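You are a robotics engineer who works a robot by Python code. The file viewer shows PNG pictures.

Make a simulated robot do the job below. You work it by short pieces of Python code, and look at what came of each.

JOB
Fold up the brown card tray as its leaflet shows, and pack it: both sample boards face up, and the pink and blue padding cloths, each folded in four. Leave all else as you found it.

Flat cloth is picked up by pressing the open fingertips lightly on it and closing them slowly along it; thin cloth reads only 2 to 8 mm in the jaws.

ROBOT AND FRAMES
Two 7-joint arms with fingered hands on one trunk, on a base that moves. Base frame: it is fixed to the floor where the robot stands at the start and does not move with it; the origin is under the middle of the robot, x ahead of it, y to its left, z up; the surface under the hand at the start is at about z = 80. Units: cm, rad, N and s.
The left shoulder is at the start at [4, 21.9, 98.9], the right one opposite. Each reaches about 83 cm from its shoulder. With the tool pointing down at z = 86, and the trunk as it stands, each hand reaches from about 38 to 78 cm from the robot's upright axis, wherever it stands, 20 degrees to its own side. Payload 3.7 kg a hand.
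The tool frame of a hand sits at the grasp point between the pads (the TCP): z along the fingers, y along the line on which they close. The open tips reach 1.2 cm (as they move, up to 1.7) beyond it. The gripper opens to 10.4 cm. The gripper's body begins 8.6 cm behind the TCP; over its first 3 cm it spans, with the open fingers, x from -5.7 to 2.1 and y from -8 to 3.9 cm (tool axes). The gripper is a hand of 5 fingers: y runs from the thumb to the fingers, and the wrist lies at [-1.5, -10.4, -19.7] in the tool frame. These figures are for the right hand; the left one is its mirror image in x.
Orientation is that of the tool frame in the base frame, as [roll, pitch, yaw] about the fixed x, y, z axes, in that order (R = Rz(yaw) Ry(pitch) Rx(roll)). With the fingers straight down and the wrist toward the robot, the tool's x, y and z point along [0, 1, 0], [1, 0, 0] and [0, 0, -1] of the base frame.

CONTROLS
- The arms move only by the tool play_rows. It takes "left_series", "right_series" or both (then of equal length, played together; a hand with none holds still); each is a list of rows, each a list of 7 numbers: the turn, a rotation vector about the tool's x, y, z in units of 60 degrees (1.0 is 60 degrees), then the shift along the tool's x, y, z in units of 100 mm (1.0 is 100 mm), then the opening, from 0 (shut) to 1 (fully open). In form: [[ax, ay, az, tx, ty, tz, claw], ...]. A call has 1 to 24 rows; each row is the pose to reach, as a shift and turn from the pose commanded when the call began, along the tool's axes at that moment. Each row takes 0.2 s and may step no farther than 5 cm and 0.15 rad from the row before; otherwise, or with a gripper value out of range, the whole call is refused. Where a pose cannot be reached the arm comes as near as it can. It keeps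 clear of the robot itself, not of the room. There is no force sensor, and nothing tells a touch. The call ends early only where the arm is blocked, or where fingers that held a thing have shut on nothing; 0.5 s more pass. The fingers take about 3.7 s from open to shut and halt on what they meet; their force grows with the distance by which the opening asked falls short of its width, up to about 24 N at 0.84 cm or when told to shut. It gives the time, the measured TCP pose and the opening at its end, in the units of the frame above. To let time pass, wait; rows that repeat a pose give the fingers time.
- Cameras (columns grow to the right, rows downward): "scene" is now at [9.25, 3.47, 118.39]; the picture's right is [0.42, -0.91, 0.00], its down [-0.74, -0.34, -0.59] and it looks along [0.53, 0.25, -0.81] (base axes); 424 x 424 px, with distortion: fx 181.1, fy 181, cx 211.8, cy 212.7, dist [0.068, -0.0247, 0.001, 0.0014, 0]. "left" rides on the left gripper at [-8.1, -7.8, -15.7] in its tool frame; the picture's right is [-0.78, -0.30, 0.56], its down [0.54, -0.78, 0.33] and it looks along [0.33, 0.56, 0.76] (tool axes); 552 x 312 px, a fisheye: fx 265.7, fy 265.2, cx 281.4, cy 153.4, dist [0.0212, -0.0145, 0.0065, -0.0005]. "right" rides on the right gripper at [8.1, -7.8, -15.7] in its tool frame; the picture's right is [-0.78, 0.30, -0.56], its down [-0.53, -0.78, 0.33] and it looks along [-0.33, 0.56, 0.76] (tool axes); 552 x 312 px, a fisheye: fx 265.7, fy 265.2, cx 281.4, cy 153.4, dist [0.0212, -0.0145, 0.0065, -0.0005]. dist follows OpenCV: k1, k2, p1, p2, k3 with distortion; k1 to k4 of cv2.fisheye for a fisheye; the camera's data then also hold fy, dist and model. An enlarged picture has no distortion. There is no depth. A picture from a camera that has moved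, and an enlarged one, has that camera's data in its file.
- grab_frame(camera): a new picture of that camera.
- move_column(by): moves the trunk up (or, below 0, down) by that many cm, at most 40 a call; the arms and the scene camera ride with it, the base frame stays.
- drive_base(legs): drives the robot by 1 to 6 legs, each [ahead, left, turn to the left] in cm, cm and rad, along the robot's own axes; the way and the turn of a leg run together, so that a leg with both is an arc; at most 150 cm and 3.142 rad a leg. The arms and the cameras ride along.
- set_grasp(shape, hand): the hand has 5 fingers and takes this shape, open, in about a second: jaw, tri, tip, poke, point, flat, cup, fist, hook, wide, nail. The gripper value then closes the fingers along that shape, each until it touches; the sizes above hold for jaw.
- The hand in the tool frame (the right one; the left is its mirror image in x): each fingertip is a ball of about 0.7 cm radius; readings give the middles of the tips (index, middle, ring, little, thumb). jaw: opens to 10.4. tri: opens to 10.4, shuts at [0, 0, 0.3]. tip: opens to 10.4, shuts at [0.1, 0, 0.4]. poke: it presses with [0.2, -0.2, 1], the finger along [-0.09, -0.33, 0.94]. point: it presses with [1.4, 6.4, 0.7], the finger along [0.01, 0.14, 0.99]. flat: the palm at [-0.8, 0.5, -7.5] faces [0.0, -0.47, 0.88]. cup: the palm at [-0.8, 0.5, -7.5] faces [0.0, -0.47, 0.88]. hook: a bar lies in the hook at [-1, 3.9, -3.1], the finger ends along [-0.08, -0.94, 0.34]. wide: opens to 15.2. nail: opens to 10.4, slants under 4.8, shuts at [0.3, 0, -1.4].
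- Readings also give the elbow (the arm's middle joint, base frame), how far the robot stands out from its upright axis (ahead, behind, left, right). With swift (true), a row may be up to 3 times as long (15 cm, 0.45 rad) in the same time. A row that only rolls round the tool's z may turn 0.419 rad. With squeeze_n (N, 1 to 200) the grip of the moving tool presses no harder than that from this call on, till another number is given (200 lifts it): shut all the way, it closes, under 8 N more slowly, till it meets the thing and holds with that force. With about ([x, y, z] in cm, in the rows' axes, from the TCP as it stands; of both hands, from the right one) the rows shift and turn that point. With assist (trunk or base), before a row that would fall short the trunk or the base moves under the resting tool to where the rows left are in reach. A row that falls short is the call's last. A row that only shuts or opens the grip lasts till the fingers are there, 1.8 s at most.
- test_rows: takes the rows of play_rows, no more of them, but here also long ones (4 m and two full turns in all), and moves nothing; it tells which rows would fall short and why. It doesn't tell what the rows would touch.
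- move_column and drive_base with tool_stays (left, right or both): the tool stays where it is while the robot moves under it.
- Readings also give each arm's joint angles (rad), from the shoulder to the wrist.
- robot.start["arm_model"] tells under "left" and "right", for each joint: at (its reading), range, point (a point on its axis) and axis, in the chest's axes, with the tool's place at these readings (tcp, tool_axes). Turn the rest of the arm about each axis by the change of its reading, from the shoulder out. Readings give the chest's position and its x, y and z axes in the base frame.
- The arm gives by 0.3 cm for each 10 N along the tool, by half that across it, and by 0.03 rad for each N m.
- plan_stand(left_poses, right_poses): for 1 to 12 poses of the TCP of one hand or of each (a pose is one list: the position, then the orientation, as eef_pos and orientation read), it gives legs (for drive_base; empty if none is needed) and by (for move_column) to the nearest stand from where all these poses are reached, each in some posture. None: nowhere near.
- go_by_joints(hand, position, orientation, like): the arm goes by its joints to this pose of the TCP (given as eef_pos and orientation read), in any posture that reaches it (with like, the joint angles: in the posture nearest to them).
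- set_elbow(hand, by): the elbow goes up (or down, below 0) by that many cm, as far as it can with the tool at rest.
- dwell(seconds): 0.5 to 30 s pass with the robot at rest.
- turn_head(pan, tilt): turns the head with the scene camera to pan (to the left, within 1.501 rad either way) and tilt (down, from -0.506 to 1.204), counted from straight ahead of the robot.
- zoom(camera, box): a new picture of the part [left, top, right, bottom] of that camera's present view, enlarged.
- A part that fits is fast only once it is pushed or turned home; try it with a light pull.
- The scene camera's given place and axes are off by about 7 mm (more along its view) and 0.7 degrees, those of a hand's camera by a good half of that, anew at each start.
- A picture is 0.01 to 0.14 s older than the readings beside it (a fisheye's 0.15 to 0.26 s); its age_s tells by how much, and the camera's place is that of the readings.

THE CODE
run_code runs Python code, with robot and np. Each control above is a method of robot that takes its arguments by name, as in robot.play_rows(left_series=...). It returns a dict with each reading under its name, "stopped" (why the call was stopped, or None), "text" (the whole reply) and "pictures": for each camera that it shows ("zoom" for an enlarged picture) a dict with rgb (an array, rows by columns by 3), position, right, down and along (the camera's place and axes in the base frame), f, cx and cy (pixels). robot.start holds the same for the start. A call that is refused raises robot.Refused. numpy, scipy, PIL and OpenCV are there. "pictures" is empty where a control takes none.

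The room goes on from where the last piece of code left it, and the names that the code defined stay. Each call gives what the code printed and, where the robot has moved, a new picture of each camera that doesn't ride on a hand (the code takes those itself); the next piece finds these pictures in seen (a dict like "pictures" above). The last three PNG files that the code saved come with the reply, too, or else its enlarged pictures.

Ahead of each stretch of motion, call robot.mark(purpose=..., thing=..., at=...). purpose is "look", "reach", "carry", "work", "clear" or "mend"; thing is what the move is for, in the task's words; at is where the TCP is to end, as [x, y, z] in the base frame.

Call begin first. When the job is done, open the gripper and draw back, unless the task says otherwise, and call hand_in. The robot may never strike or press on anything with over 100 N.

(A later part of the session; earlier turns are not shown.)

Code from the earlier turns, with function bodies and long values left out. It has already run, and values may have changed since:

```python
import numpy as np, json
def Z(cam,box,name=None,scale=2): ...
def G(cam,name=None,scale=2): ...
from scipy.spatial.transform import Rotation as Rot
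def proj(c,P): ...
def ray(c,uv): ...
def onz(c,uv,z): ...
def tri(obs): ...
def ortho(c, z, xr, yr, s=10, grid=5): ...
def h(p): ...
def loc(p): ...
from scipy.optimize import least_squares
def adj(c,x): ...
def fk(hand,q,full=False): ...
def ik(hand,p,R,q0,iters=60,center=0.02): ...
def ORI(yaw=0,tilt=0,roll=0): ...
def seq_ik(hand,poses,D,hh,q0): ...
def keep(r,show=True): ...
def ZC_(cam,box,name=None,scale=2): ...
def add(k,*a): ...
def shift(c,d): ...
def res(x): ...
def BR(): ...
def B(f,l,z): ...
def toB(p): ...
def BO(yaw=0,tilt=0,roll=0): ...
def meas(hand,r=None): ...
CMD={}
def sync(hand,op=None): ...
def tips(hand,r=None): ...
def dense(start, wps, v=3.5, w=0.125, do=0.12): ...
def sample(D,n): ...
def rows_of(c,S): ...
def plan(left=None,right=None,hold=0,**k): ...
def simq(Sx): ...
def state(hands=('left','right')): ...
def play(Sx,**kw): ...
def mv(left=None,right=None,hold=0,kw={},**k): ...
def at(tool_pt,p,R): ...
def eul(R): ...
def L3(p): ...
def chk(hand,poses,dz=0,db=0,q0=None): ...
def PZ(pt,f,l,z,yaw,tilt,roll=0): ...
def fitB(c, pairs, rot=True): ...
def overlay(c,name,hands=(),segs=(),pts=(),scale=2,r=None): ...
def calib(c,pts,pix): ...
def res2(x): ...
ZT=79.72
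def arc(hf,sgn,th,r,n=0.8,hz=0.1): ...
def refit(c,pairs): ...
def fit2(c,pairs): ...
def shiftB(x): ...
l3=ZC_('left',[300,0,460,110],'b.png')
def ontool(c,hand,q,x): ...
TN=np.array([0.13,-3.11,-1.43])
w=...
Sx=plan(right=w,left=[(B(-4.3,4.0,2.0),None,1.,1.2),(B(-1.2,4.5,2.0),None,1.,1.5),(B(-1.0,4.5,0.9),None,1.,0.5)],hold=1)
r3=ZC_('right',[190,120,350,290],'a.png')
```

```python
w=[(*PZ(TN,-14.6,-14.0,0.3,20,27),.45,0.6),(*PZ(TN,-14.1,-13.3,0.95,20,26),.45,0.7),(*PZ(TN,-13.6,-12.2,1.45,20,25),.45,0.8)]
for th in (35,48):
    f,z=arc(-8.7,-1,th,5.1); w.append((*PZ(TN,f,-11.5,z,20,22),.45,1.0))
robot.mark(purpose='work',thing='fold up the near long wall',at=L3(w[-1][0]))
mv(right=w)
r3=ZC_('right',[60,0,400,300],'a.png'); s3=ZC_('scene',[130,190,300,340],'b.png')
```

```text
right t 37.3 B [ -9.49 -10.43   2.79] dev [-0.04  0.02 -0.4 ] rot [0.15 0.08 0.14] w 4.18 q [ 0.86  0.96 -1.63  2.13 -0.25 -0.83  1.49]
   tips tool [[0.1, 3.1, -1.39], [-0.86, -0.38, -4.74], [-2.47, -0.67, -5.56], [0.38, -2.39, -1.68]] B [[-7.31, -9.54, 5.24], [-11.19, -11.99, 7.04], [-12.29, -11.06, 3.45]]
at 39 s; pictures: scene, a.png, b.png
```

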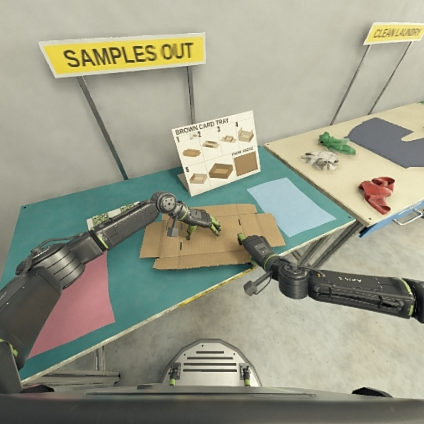

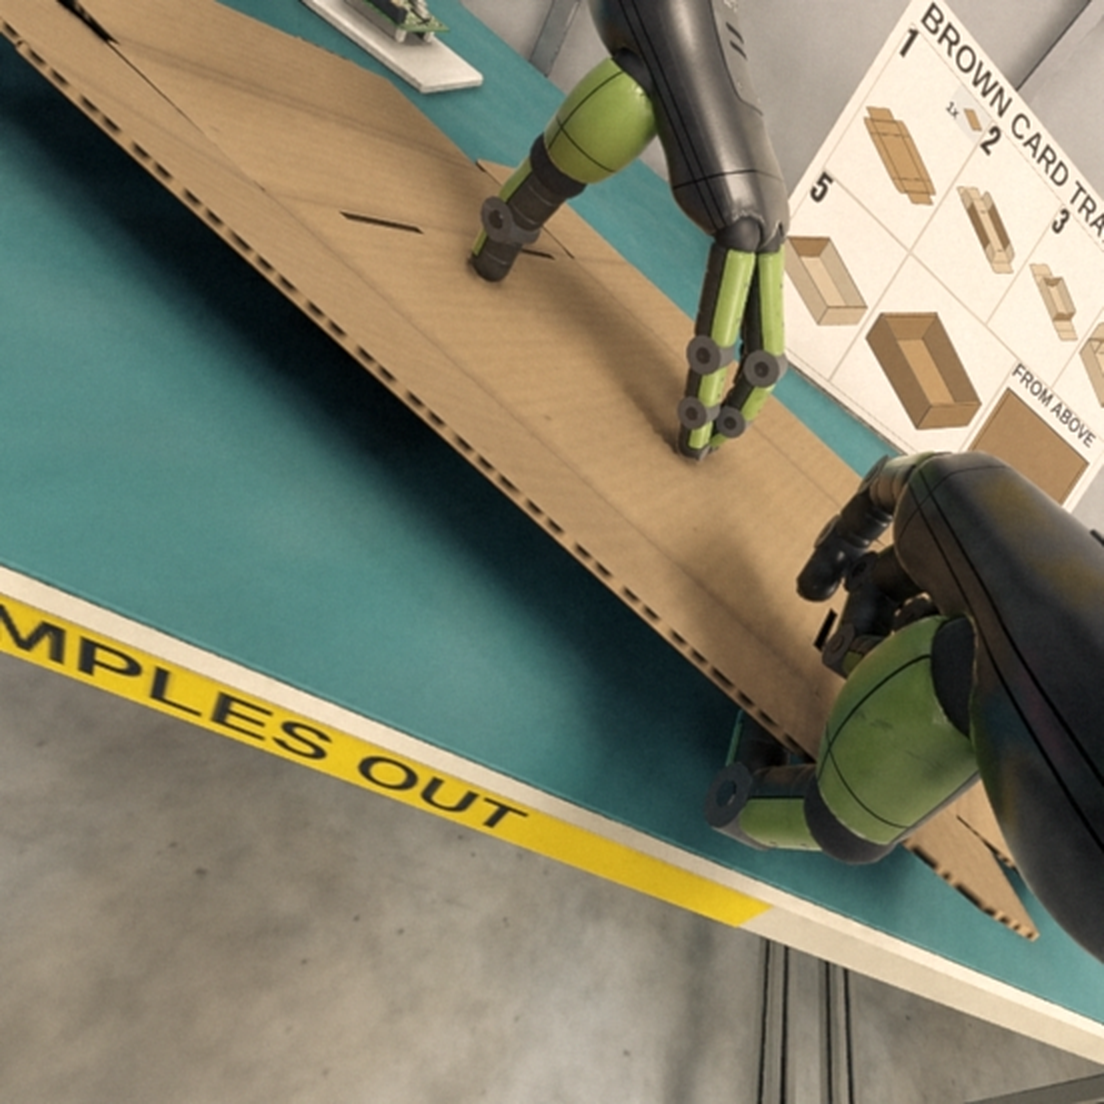

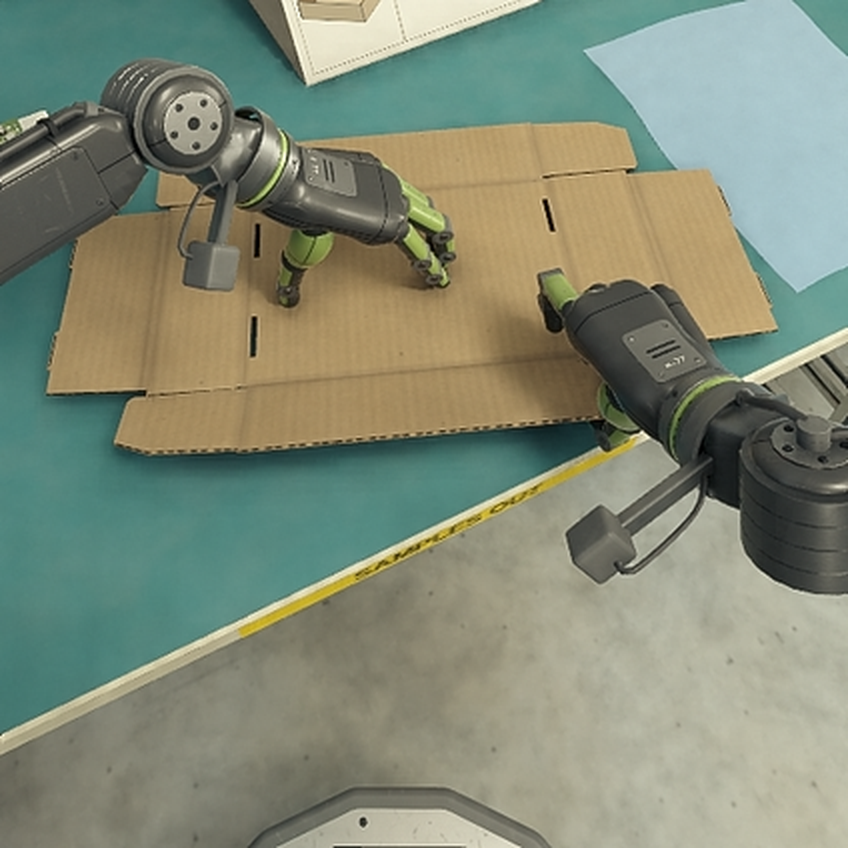

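```python
state()
r=robot.grab_frame(camera='left'); print(r['text'])
l3=ZC_('left',[290,0,480,150],'a.png')
l4=ZC_('left',[220,20,552,312],'b.png')
r4=ZC_('right',[220,150,340,290],'c.png')
```

```text
left t 37.3 B [-0.42  4.61  2.06] dev [0.58 0.11 1.16] rot [-0.65 -0.52  1.03] w 9.54 q [ 0.94  0.44 -1.14  1.33  1.45 -1.   -0.78]
   tips tool [[-0.66, 5.75, 0.35], [1.25, 5.87, 0.38], [2.83, 6.08, 0.01], [0.15, -6.08, 0.09]] B [[-0.47, -1.18, 1.96], [1.44, -1.1, 1.95], [-0.9, 10.67, 1.71]]
right t 37.3 B [ -9.49 -10.43   2.79] dev [-0.04  0.02 -0.4 ] rot [0.15 0.08 0.14] w 4.18 q [ 0.86  0.96 -1.63  2.13 -0.25 -0.83  1.49]
   tips tool [[0.1, 3.1, -1.39], [-0.86, -0.38, -4.74], [-2.47, -0.67, -5.56], [0.38, -2.39, -1.68]] B [[-7.31, -9.54, 5.24], [-11.19, -11.99, 7.04], [-12.29, -11.06, 3.45]]
taken
at 43 s; pictures: a.png, b.png, c.png
```

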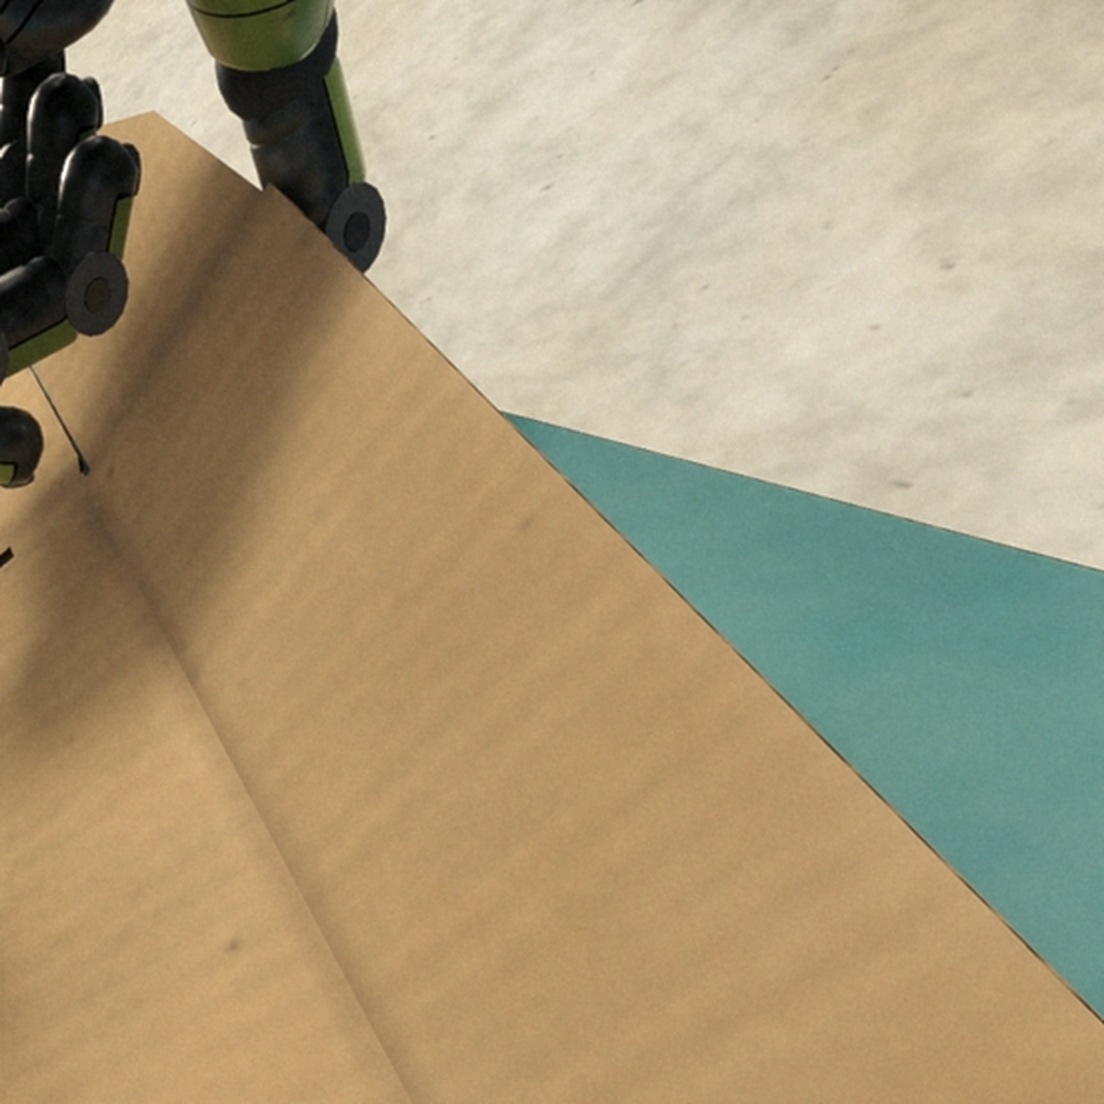

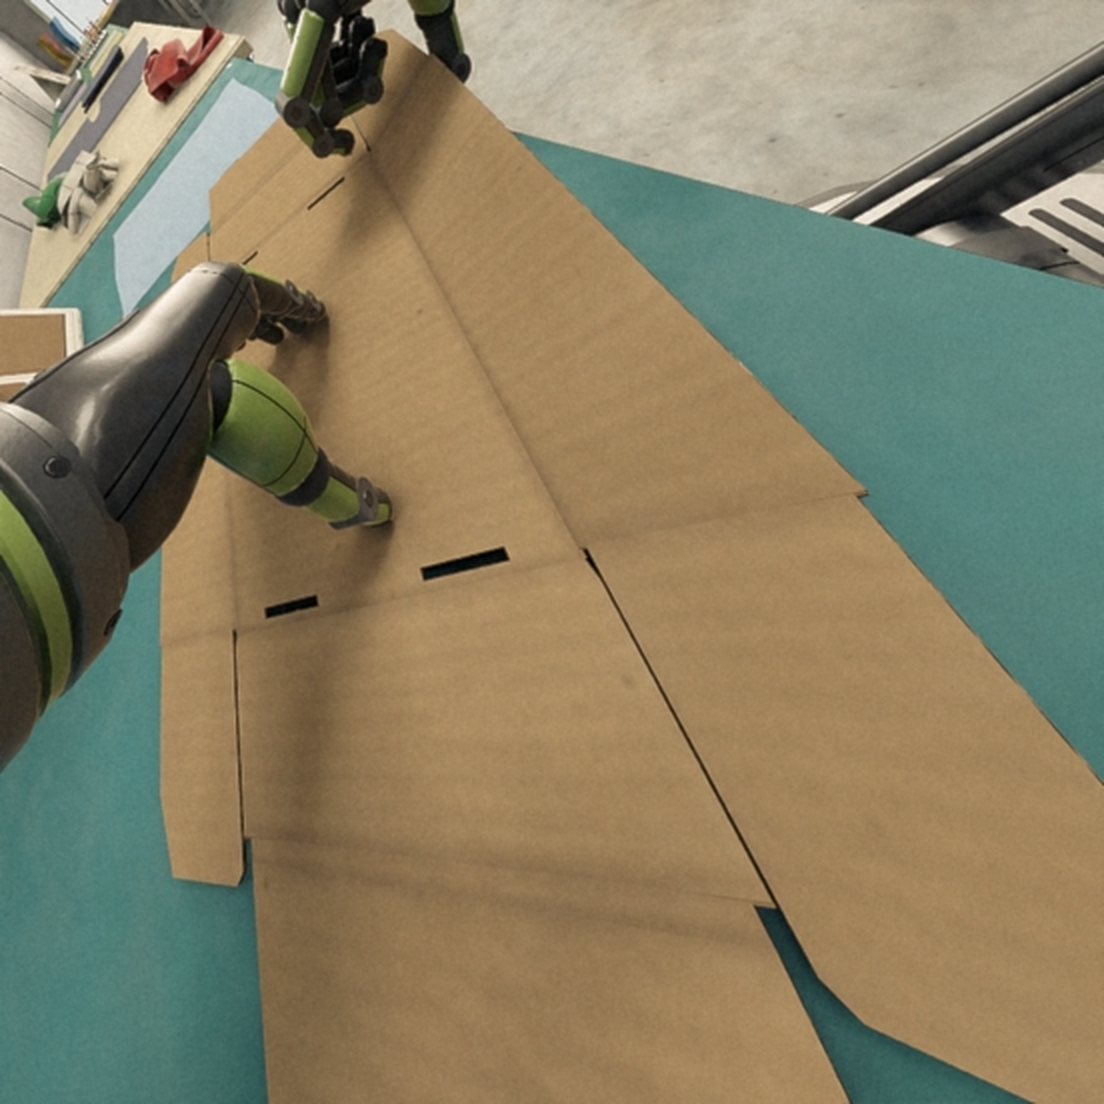

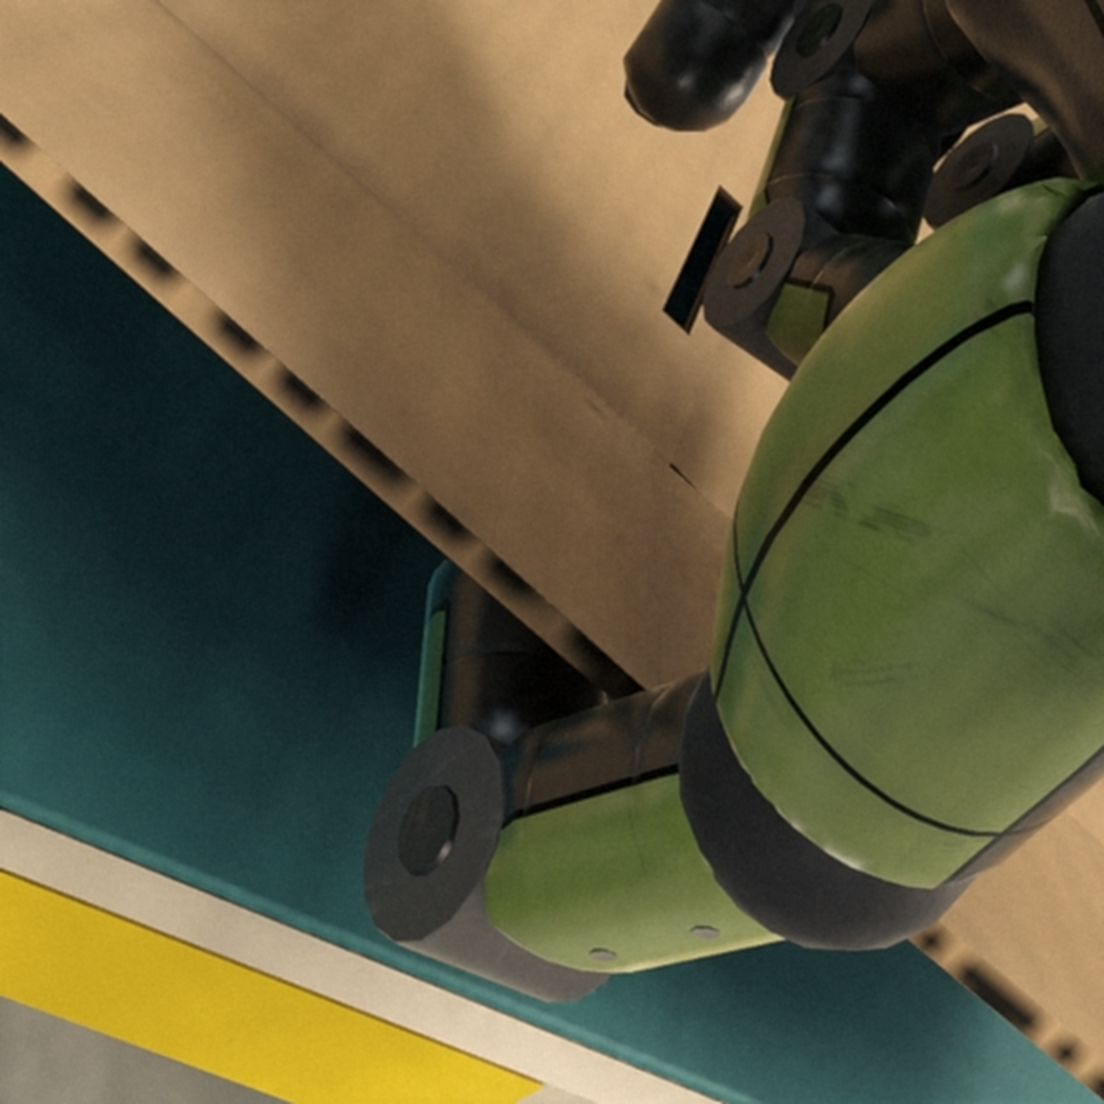

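```python
r=keep(robot.dwell(seconds=0.5)); state(); print(r['chest position'],r['chest axes'])
s4=ZC_('scene',[130,190,300,340],'a.png')
l4=ZC_('left',[220,20,552,312],'b.png')
r4=ZC_('right',[0,0,330,300],'c.png')
```

```text
left t 45.8 B [-0.67  4.32  1.87] dev [ 0.33 -0.18  0.97] rot [-0.49 -0.45  0.46] w 9.34 q [ 0.93  0.44 -1.15  1.33  1.45 -1.   -0.78]
   tips tool [[-0.61, 5.85, 0.28], [1.03, 5.86, 0.26], [2.83, 6.08, 0.01], [-0.11, -5.78, 0.08]] B [[-0.72, -1.57, 1.82], [0.91, -1.42, 1.86], [-1.33, 10.06, 1.55]]
right t 45.8 B [ -9.46 -10.48   3.07] dev [-0.01 -0.02 -0.12] rot [ 0.4  -0.26  0.02] w 4.73 q [ 0.86  0.96 -1.63  2.14 -0.25 -0.83  1.49]
   tips tool [[0.1, 3.1, -1.39], [-0.86, -0.38, -4.74], [-2.47, -0.67, -5.56], [0.16, -3.14, -1.56]] B [[-7.3, -9.59, 5.54], [-11.19, -12.04, 7.3], [-12.8, -11.53, 3.32]]
[-7.81, 37.48, 119.85] [[0.9166, -0.3998, -0.0016], [0.3998, 0.9166, 0.0008], [0.0012, -0.0014, 1.0]]
at 48 s; pictures: scene, a.png, b.png, c.png
```

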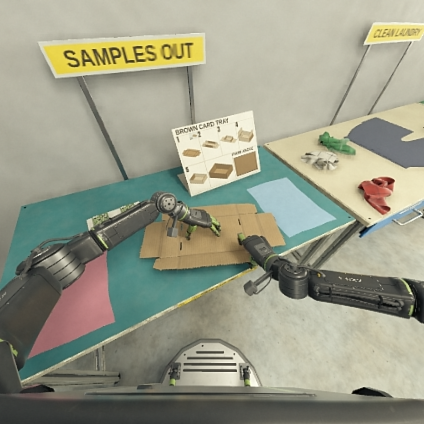

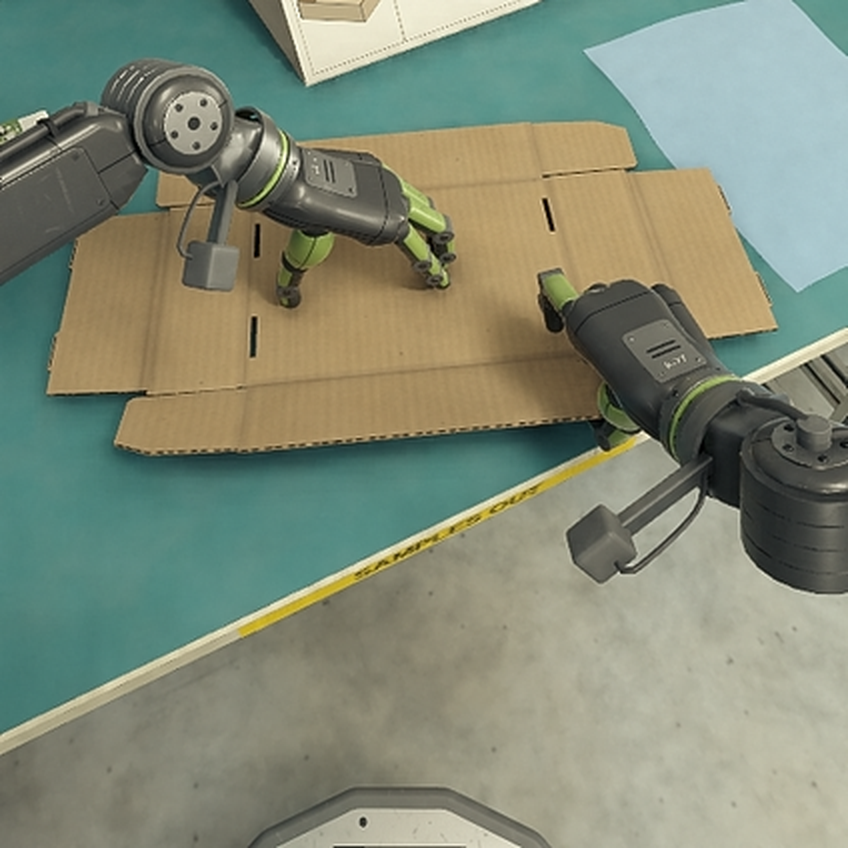

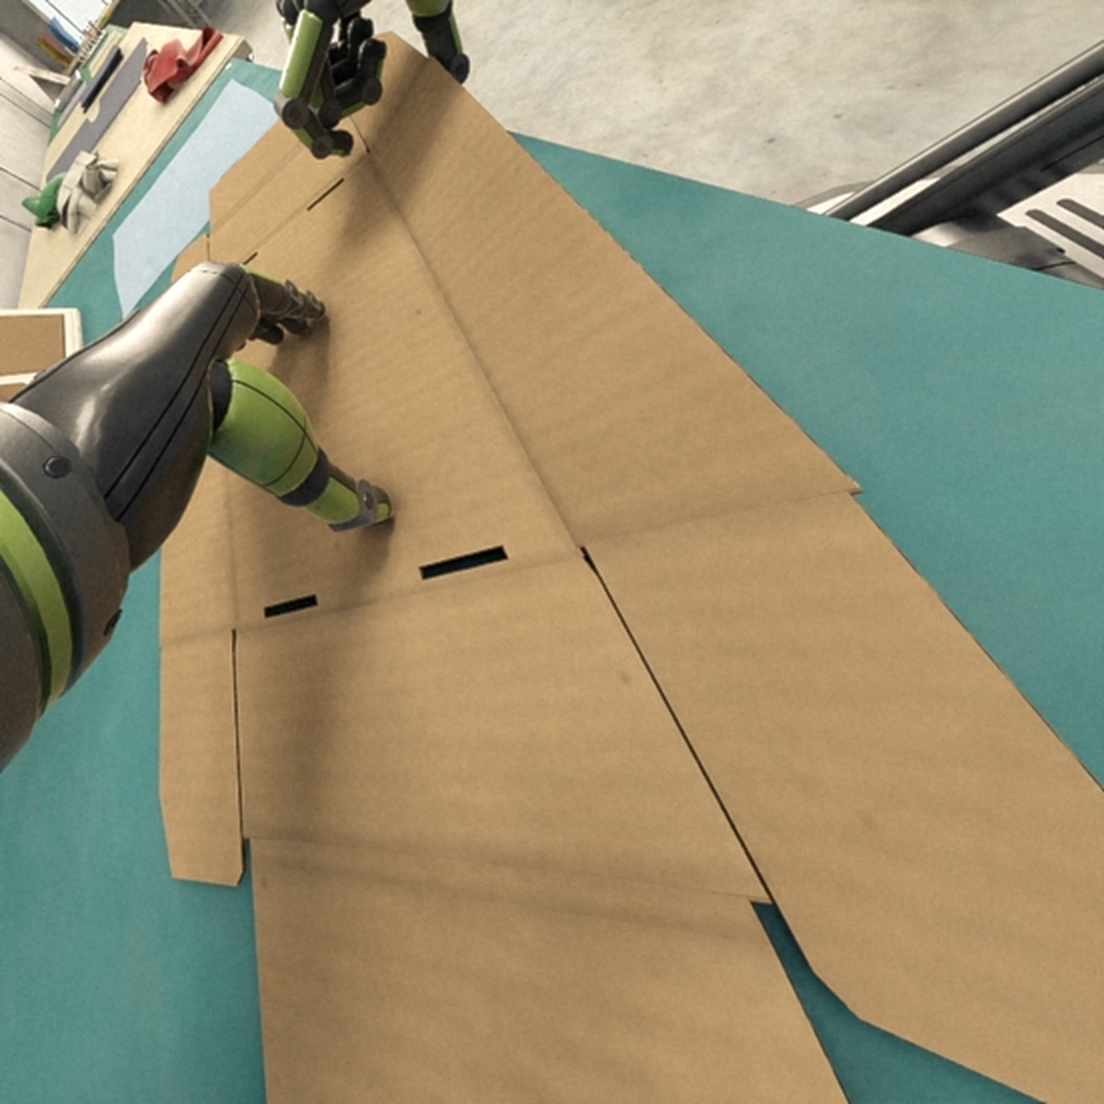

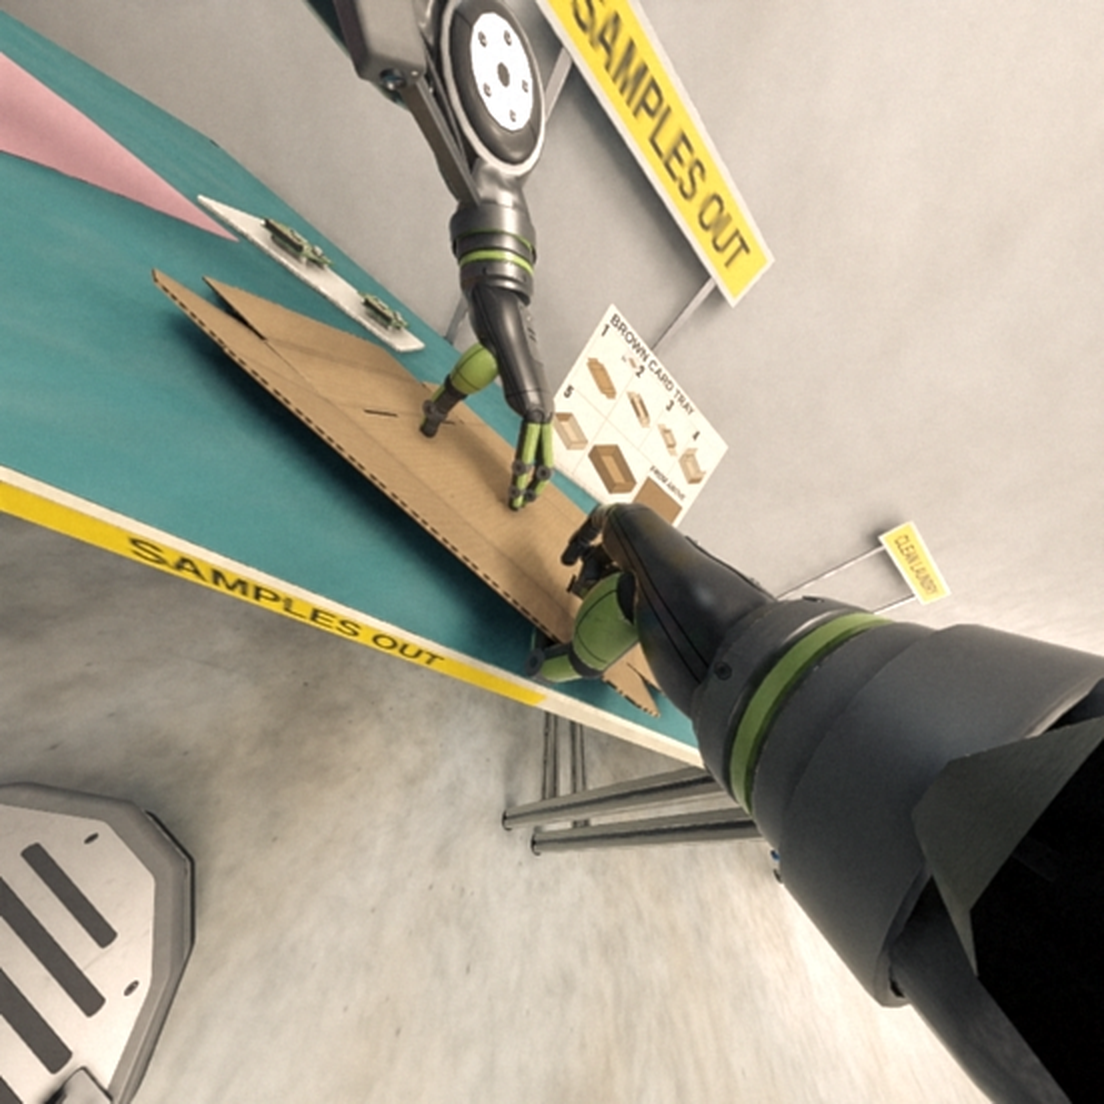

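```python
def T2(*a):
    p,e=tri([(c,h(q)) for c,q in a]); return toB(p),e
for k,a in {'cLn':[(s4,(244,388)),(l4,(582,547))],'cLf':[(s4,(258,203)),(l4,(233,630))],'slotLn_near':[(s4,(253,356)),(l4,(505,553))],'slotLn_far':[(s4,(255,317)),(l4,(421,573))],
 'slotLf_near':[(s4,(256,257)),(l4,(316,600))],'slotLf_far':[(s4,(258,224)),(l4,(265,612))],'wallLn':[(s4,(236,447)),(l4,(860,490))],'rollLn':[(s4,(148,393)),(l4,(771,903))],'slotRf_far':[(s4,(545,198)),(l4,(243,263))],'cRf':[(s4,(543,176)),(l4,(208,260))],'earLf':[(s4,(157,204)),(l4,(239,886))],
 'innerLn':[(s4,(47,393)),(r4,(203,277))],'earLn_a':[(s4,(114,445)),(r4,(153,269))],'innerRn':[(s4,(777,329)),(l4,(300,100))]}.items(): print(k,*T2(*a))
```

```text
cLn [-8.18 13.11  0.34] [0.06 0.06]
cLf [ 9.1  13.14  0.67] [0.3 0.3]
slotLn_near [-5.52 12.7   0.19] [0.05 0.05]
slotLn_far [-1.37 12.84 -0.94] [0. 0.]
slotLf_near [ 3.79 12.89  0.17] [0.11 0.11]
slotLf_far [ 6.77 12.85  0.68] [0.12 0.12]
wallLn [-14.21  12.92   3.58] [0.02 0.02]
rollLn [-8.4  20.06  0.93] [0.11 0.11]
slotRf_far [  6.65 -11.48   1.14] [0.7 0.7]
cRf [  7.77 -11.2    3.4 ] [0.25 0.25]
earLf [ 8.83 21.23  1.31] [0.02 0.02]
innerLn [-7.64 27.46  0.32] [0.02 0.02]
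earLn_a [-12.78  21.41   2.22] [0.11 0.11]
innerRn [ -4.41 -27.98  -0.11] [1.01 1.01]
at 48 s; pictures: none, as the robot has not moved
```

```python
HW=9.0; HE=12.55; HO=12.8; HR1=19.7; HR2=20.35; LIN=26.83; TC=0.16
def rotab(P,o,ax,a): return Rot.from_rotvec(np.array(ax,float)*np.radians(a)).apply(np.array(P,float)-o)+o
def mpt(f,l,A,panel=None):
    # flat coords -> folded coords in the blank frame; A: dict of angles
    p=np.array([f,l,TC]); sf=np.sign(f); sl=np.sign(l); n='F' if f>0 else 'N'; e='L' if l>0 else 'R'
    if panel is None:
        panel='ear' if abs(f)>9.16 and abs(l)>HE+.02 else 'wall' if abs(f)>9.16 else 'end' if abs(l)>HO else 'base'
    if panel in('ear','wall'):
        if panel=='ear': p=rotab(p,np.array([0,sl*HE,TC]),[sl,0,0],A.get('e'+e+n,0))
        p=rotab(p,np.array([sf*HW,0,TC]),[0,-sf,0],A.get('w'+n,0))
    elif panel=='end':
        if abs(l)>HR2: p=rotab(p,np.array([0,sl*HR2,TC]),[sl,0,0],A.get('i'+e,0)/2)
        if abs(l)>HR1: p=rotab(p,np.array([0,sl*HR1,TC]),[sl,0,0],A.get('i'+e,0)/2)
        p=rotab(p,np.array([0,sl*HO,TC]),[sl,0,0],A.get('o'+e,0))
    R=Rot.from_euler('ZYX',[A.get('yaw',0),A.get('pitch',0),A.get('roll',0)],degrees=True).as_matrix()
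    return B(*(R@p+[A.get('f',0),A.get('l',0),A.get('z',0)]))
def fitA(obsl,free,A0={},camoff=True):
    cams=list({id(c):c for _,c,_ in obsl}.values()); nf=len(free)
    def rs(x):
        A=dict(A0); A.update(zip(free,x[:nf])); off={id(c):x[nf+3*i:nf+3*i+3] for i,c in enumerate(cams)}
        return np.concatenate([(proj(c,mpt(m[0],m[1],A,*m[2:])+off[id(c)])[0]-h(q)) for m,c,q in obsl]+[x[nf:]/(0.2 if camoff else 0.001)]+[(x[:nf]-x0[:nf])*1e-3])
    x0=np.r_[[A0.get(k,0.) for k in free],np.zeros(3*len(cams))]
    o=least_squares(rs,x0,loss='soft_l1'); A=dict(A0); A.update(zip(free,o.x[:nf]))
    print({k:round(float(v),2) for k,v in A.items()},'rms',round(float(np.sqrt(np.mean(o.fun[:2*len(obsl)]**2))),2),'off',(o.x[nf:].reshape(-1,3)@BR()).round(2).tolist()); return A
def outline(A):
    segs=[]
    def poly(pts,panel): 
        for a,b in zip(pts,pts[1:]+pts[:1]): segs.append((mpt(*a,A,panel),mpt(*b,A,panel)))
    poly([(9,HO),(9,-HO),(-9,-HO),(-9,HO)],'base')
    for sf in(1,-1):
        poly([(sf*9.01,HE),(sf*15.65,HE),(sf*15.65,-HE),(sf*9.01,-HE)],'wall')
        for sl in(1,-1):
            poly([(sf*9.25,sl*HE),(sf*15.4,sl*HE),(sf*15.05,sl*18.45),(sf*13.9,sl*20.95),(sf*9.65,sl*20.95),(sf*9.25,sl*20.55)],'ear')
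            poly([(sf*2.9,sl*11.95),(sf*6.53,sl*11.95),(sf*6.53,sl*12.35),(sf*2.9,sl*12.35)],'base')
    for sl in(1,-1):
        poly([(9.05,sl*(HO+.01)),(9.05,sl*HR1),(-9.05,sl*HR1),(-9.05,sl*(HO+.01))],'end')
        poly([(8.55,sl*(HR2+.01)),(8.3,sl*LIN),(-8.3,sl*LIN),(-8.55,sl*(HR2+.01))],'end')
    return segs
ob=[((-9.07,12.55),s4,(244,388)),((-6.53,12.15),s4,(253,356)),((-2.9,12.15),s4,(255,317)),((2.9,12.15),s4,(256,257)),((6.53,12.15),s4,(258,224)),((6.53,-12.15),s4,(545,198)),((2.9,-12.15),s4,(551,231)),((9.07,-12.55),s4,(543,176)),
((-15.65,12.52),s4,(236,447)),((15.65,-12.52),s4,(531,122)),((-8.3,26.83),s4,(47,393)),((-8.3,-26.83),s4,(777,329)),((8.3,-26.83),s4,(708,168)),((-13.9,20.95),s4,(114,445)),
((-9.07,12.55),l4,(582,547)),((9.07,12.55),l4,(233,630)),((-6.53,12.15),l4,(505,553)),((-2.9,12.15),l4,(421,573)),((2.9,12.15),l4,(316,600)),((6.53,12.15),l4,(265,612)),((-15.65,12.52),l4,(860,490)),((-9.05,19.65),l4,(771,903)),((-6.53,-12.15),l4,(343,179)),((-2.9,-12.15),l4,(308,209)),((-9.07,-12.55),l4,(370,152)),((13.9,20.95),l4,(172,878)),
((-8.3,26.83),r4,(203,277)),((-13.9,20.95),r4,(153,269)),((-6.53,12.15),r4,(365,410)),((-2.9,12.15),r4,(397,416))]
A=fitA(ob,['f','l','z','yaw','pitch','roll','wN','wF','oL','oR','eLN'])
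overlay(l4,'a.png',['right'],outline(A)); overlay(r4,'b.png',['left'],outline(A))
```

```text
{'f': 1.05, 'l': 0.57, 'z': 0.54, 'yaw': 1.35, 'pitch': 2.4, 'roll': -0.99, 'wN': 24.3, 'wF': 5.52, 'oL': 1.49, 'oR': 1.73, 'eLN': -1.95} rms 0.47 off [[-0.24, -0.03, 0.16], [0.08, 0.13, 0.03], [0.12, -0.16, -0.25]]
at 48 s; pictures: a.png, b.png
```

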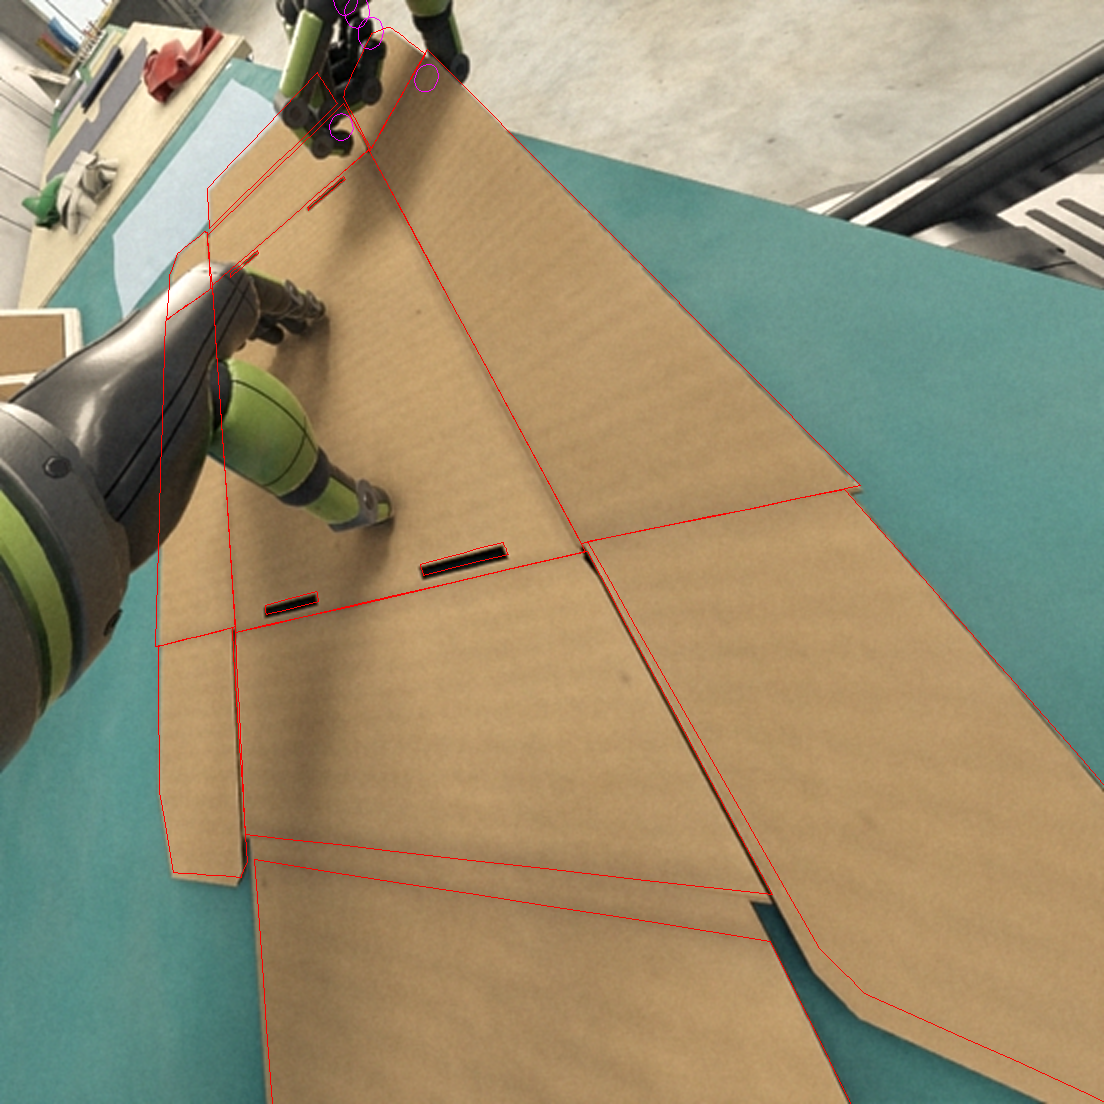

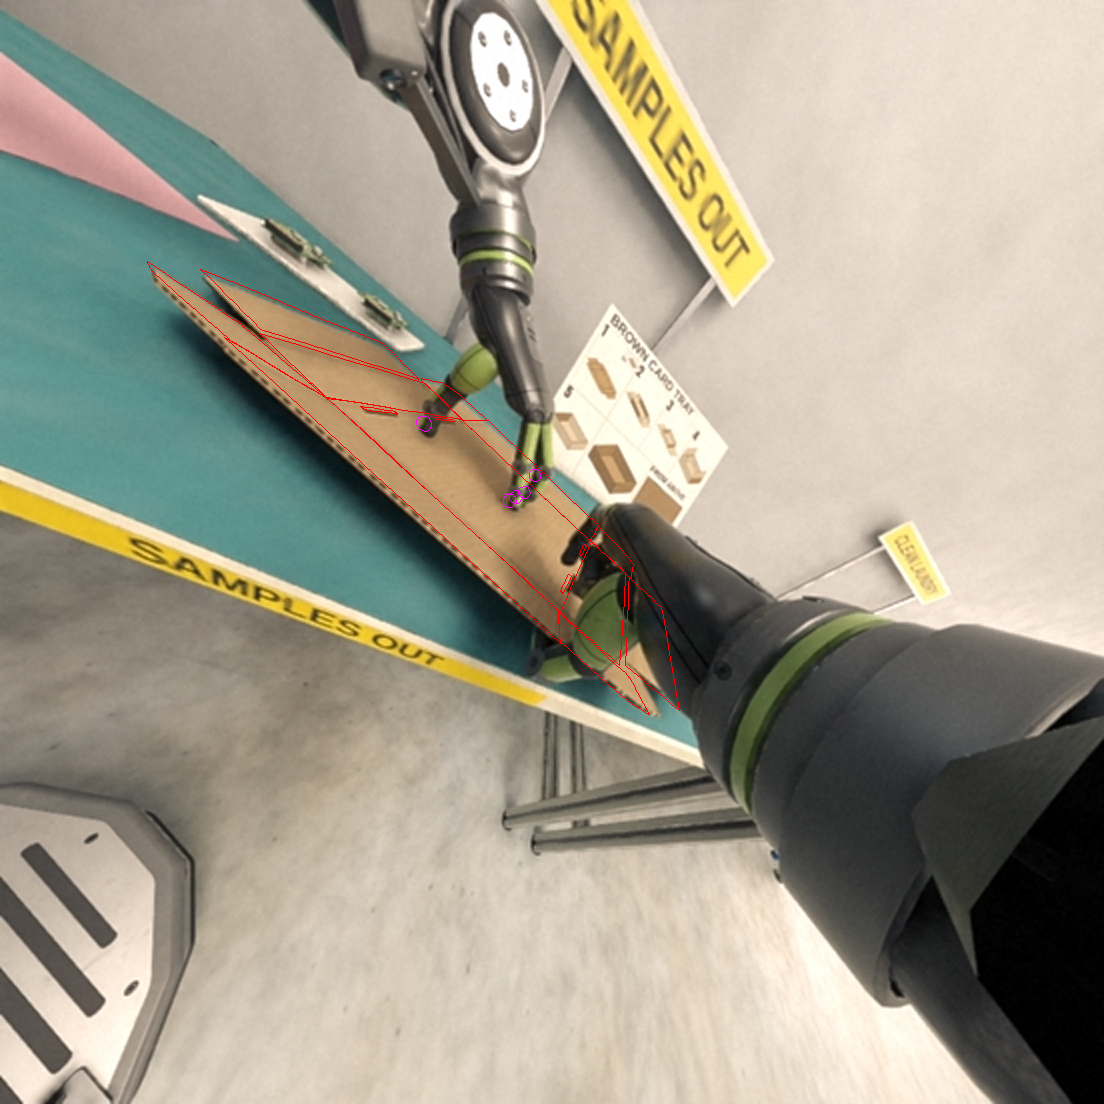

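```python
HN=-7.45
w=[]
for th,rr_ in ((42,5.5),(55,5.4),(68,5.4),(80,5.4),(90,5.4)):
    f,z=arc(HN,-1,th,rr_,0.85,0.15); w.append((*PZ(TN,f,-11.3,z,20,np.interp(th,[42,90],[22,17])),.45,0.7))
robot.mark(purpose='work',thing='fold up the near long wall',at=L3(w[-1][0]))
Sx=plan(right=w); n=len(Sx['right'])
cl=CMD['left']; Sx['left']=[(cl[0]+np.array([0,0,-0.7*min(1,(i+1)/2)]),cl[1],cl[2]) for i in range(n)]
play(Sx); state()
s4=ZC_('scene',[130,190,300,340],'a.png')
l4=ZC_('left',[220,20,552,312],'b.png')
r4=ZC_('right',[60,0,400,300],'c.png')
```

```text
left t 50.3 B [-0.63  4.25  1.21] dev [ 0.37 -0.25  1.01] rot [ 0.04 -0.51  0.46] w 9.4 q [ 0.93  0.43 -1.15  1.31  1.44 -1.   -0.78]
   tips tool [[-0.61, 5.85, 0.28], [0.98, 5.82, 0.41], [2.83, 6.08, 0.01], [0.06, -5.68, 0.07]] B [[-0.68, -1.63, 1.11], [0.9, -1.46, 0.99], [-1.11, 9.91, 0.96]]
right t 50.3 B [ -5.1  -10.34   4.99] dev [-0.03 -0.08 -0.1 ] rot [-0.    0.01 -0.03] w 4.64 q [ 1.04  0.89 -1.63  2.05  0.1  -0.82  1.31]
   tips tool [[0.1, 3.1, -1.39], [-0.86, -0.38, -4.74], [-2.47, -0.67, -5.56], [0.16, -3.14, -1.56]] B [[-2.73, -9.38, 7.23], [-6.45, -11.75, 9.41], [-8.41, -11.37, 5.56]]
at 52 s; pictures: scene, a.png, b.png, c.png
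```

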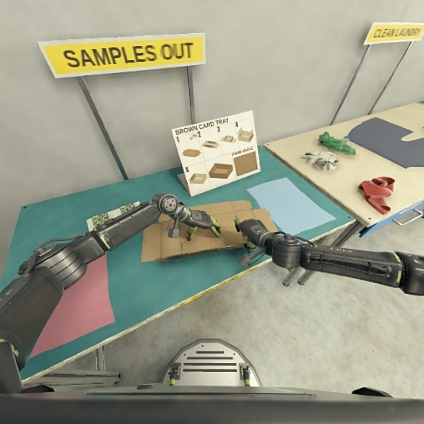

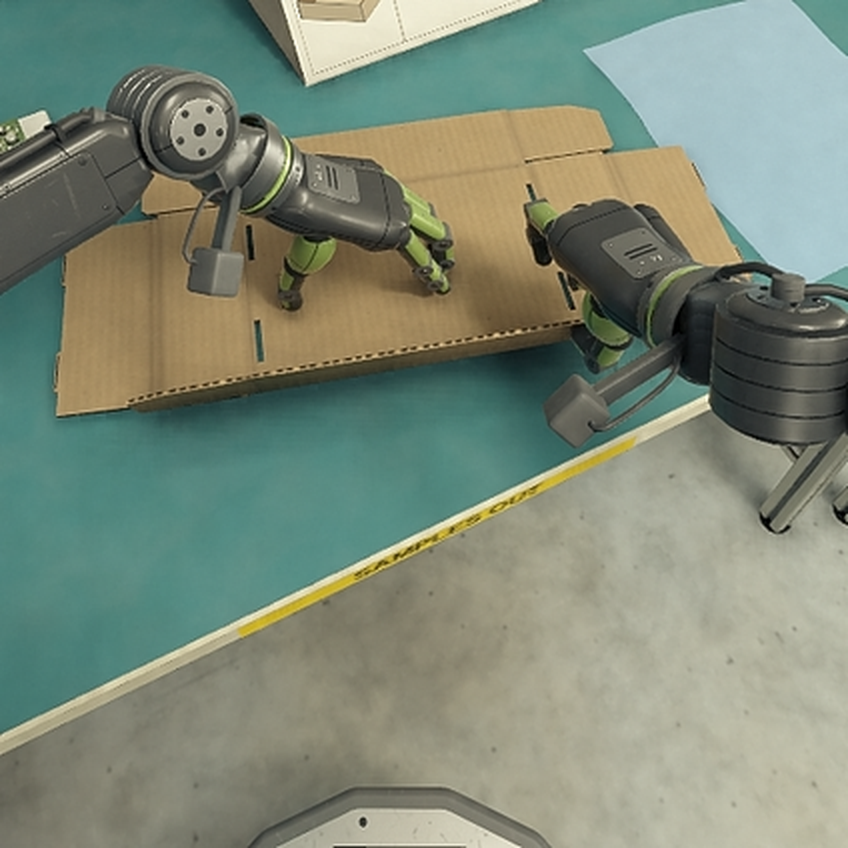

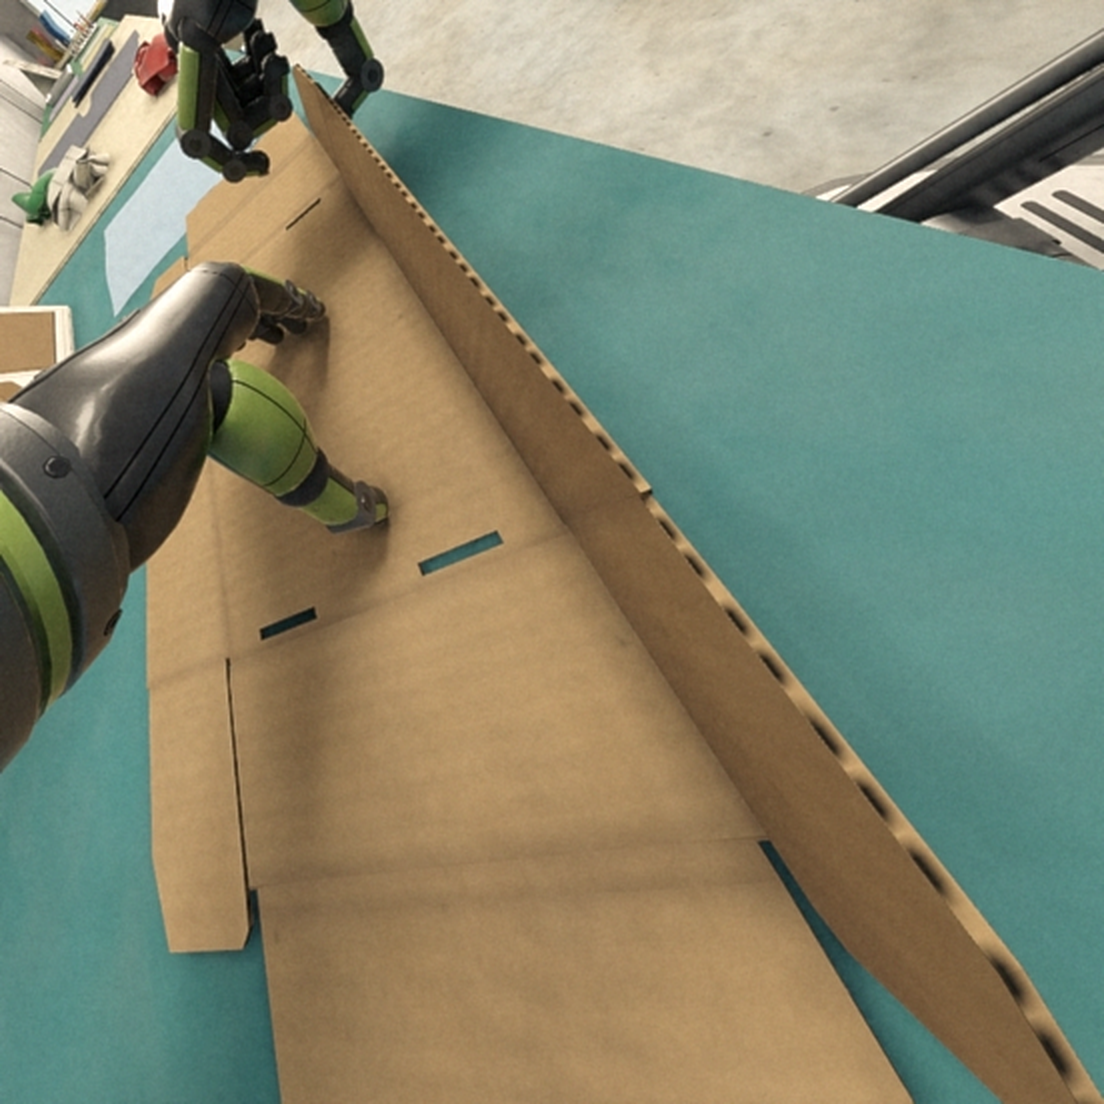

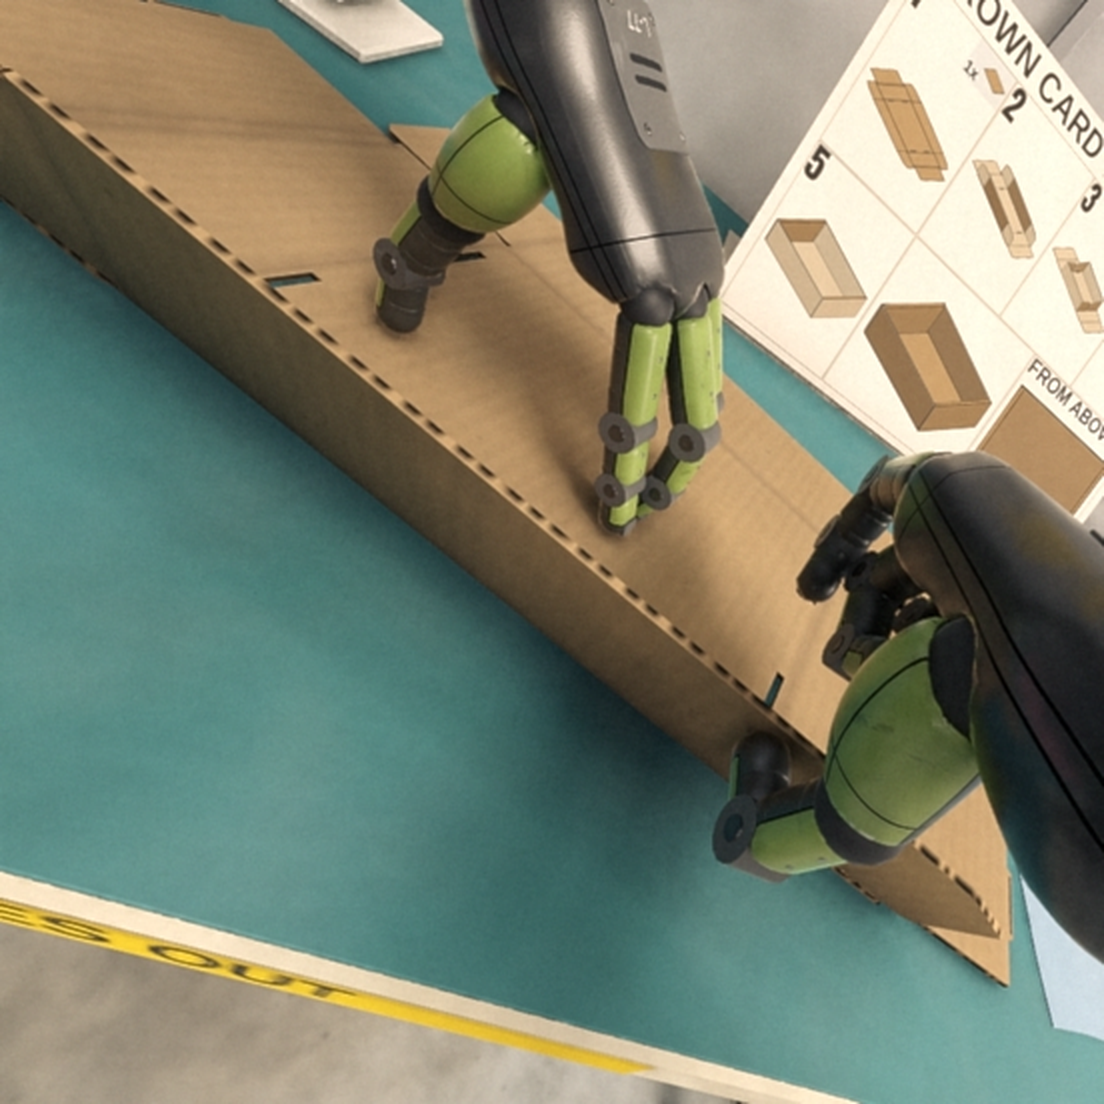

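```python
ob=[((-6.53,12.15),s4,(261,361)),((-2.9,12.15),s4,(257,320)),((2.9,12.15),s4,(252,260)),((6.53,12.15),s4,(249,226)),((6.53,-12.15),s4,(529,184)),((9.07,-12.55),s4,(525,162)),
((15.65,-12.52),s4,(510,110)),((-8.3,26.83),s4,(55,416)),((8.3,-26.83),s4,(679,146)),((-15.65,12.52),s4,(240,382)),
((9.07,12.55),l4,(228,658)),((-6.53,12.15),l4,(500,537)),((-2.9,12.15),l4,(420,570)),((2.9,12.15),l4,(315,612)),((6.53,12.15),l4,(261,634)),((-15.65,12.52),l4,(641,492)),((-9.05,19.65),l4,(770,839)),((-6.53,-12.15),l4,(320,199)),((-2.9,-12.15),l4,(287,229)),((13.9,20.95),l4,(170,952)),
((-8.3,-26.83),r4,(1008,987)),((-2.9,12.15),r4,(317,277)),((-2.9,-12.15),r4,(780,674)),((-15.65,12.52),r4,(8,69))]
A=fitA(ob,['f','l','z','yaw','pitch','roll','wN','wF'],A0={'wN':80})
overlay(r4,'b.png',['left','right'],outline(A))
```

```text
{'wN': 70.16, 'f': 2.11, 'l': 0.71, 'z': -0.1, 'yaw': 7.12, 'pitch': 0.24, 'roll': -0.01, 'wF': 5.95} rms 1.3 off [[-0.14, 0.03, 0.14], [0.3, 0.25, -0.07], [0.07, -0.44, -0.05]]
at 52 s; pictures: b.png
```

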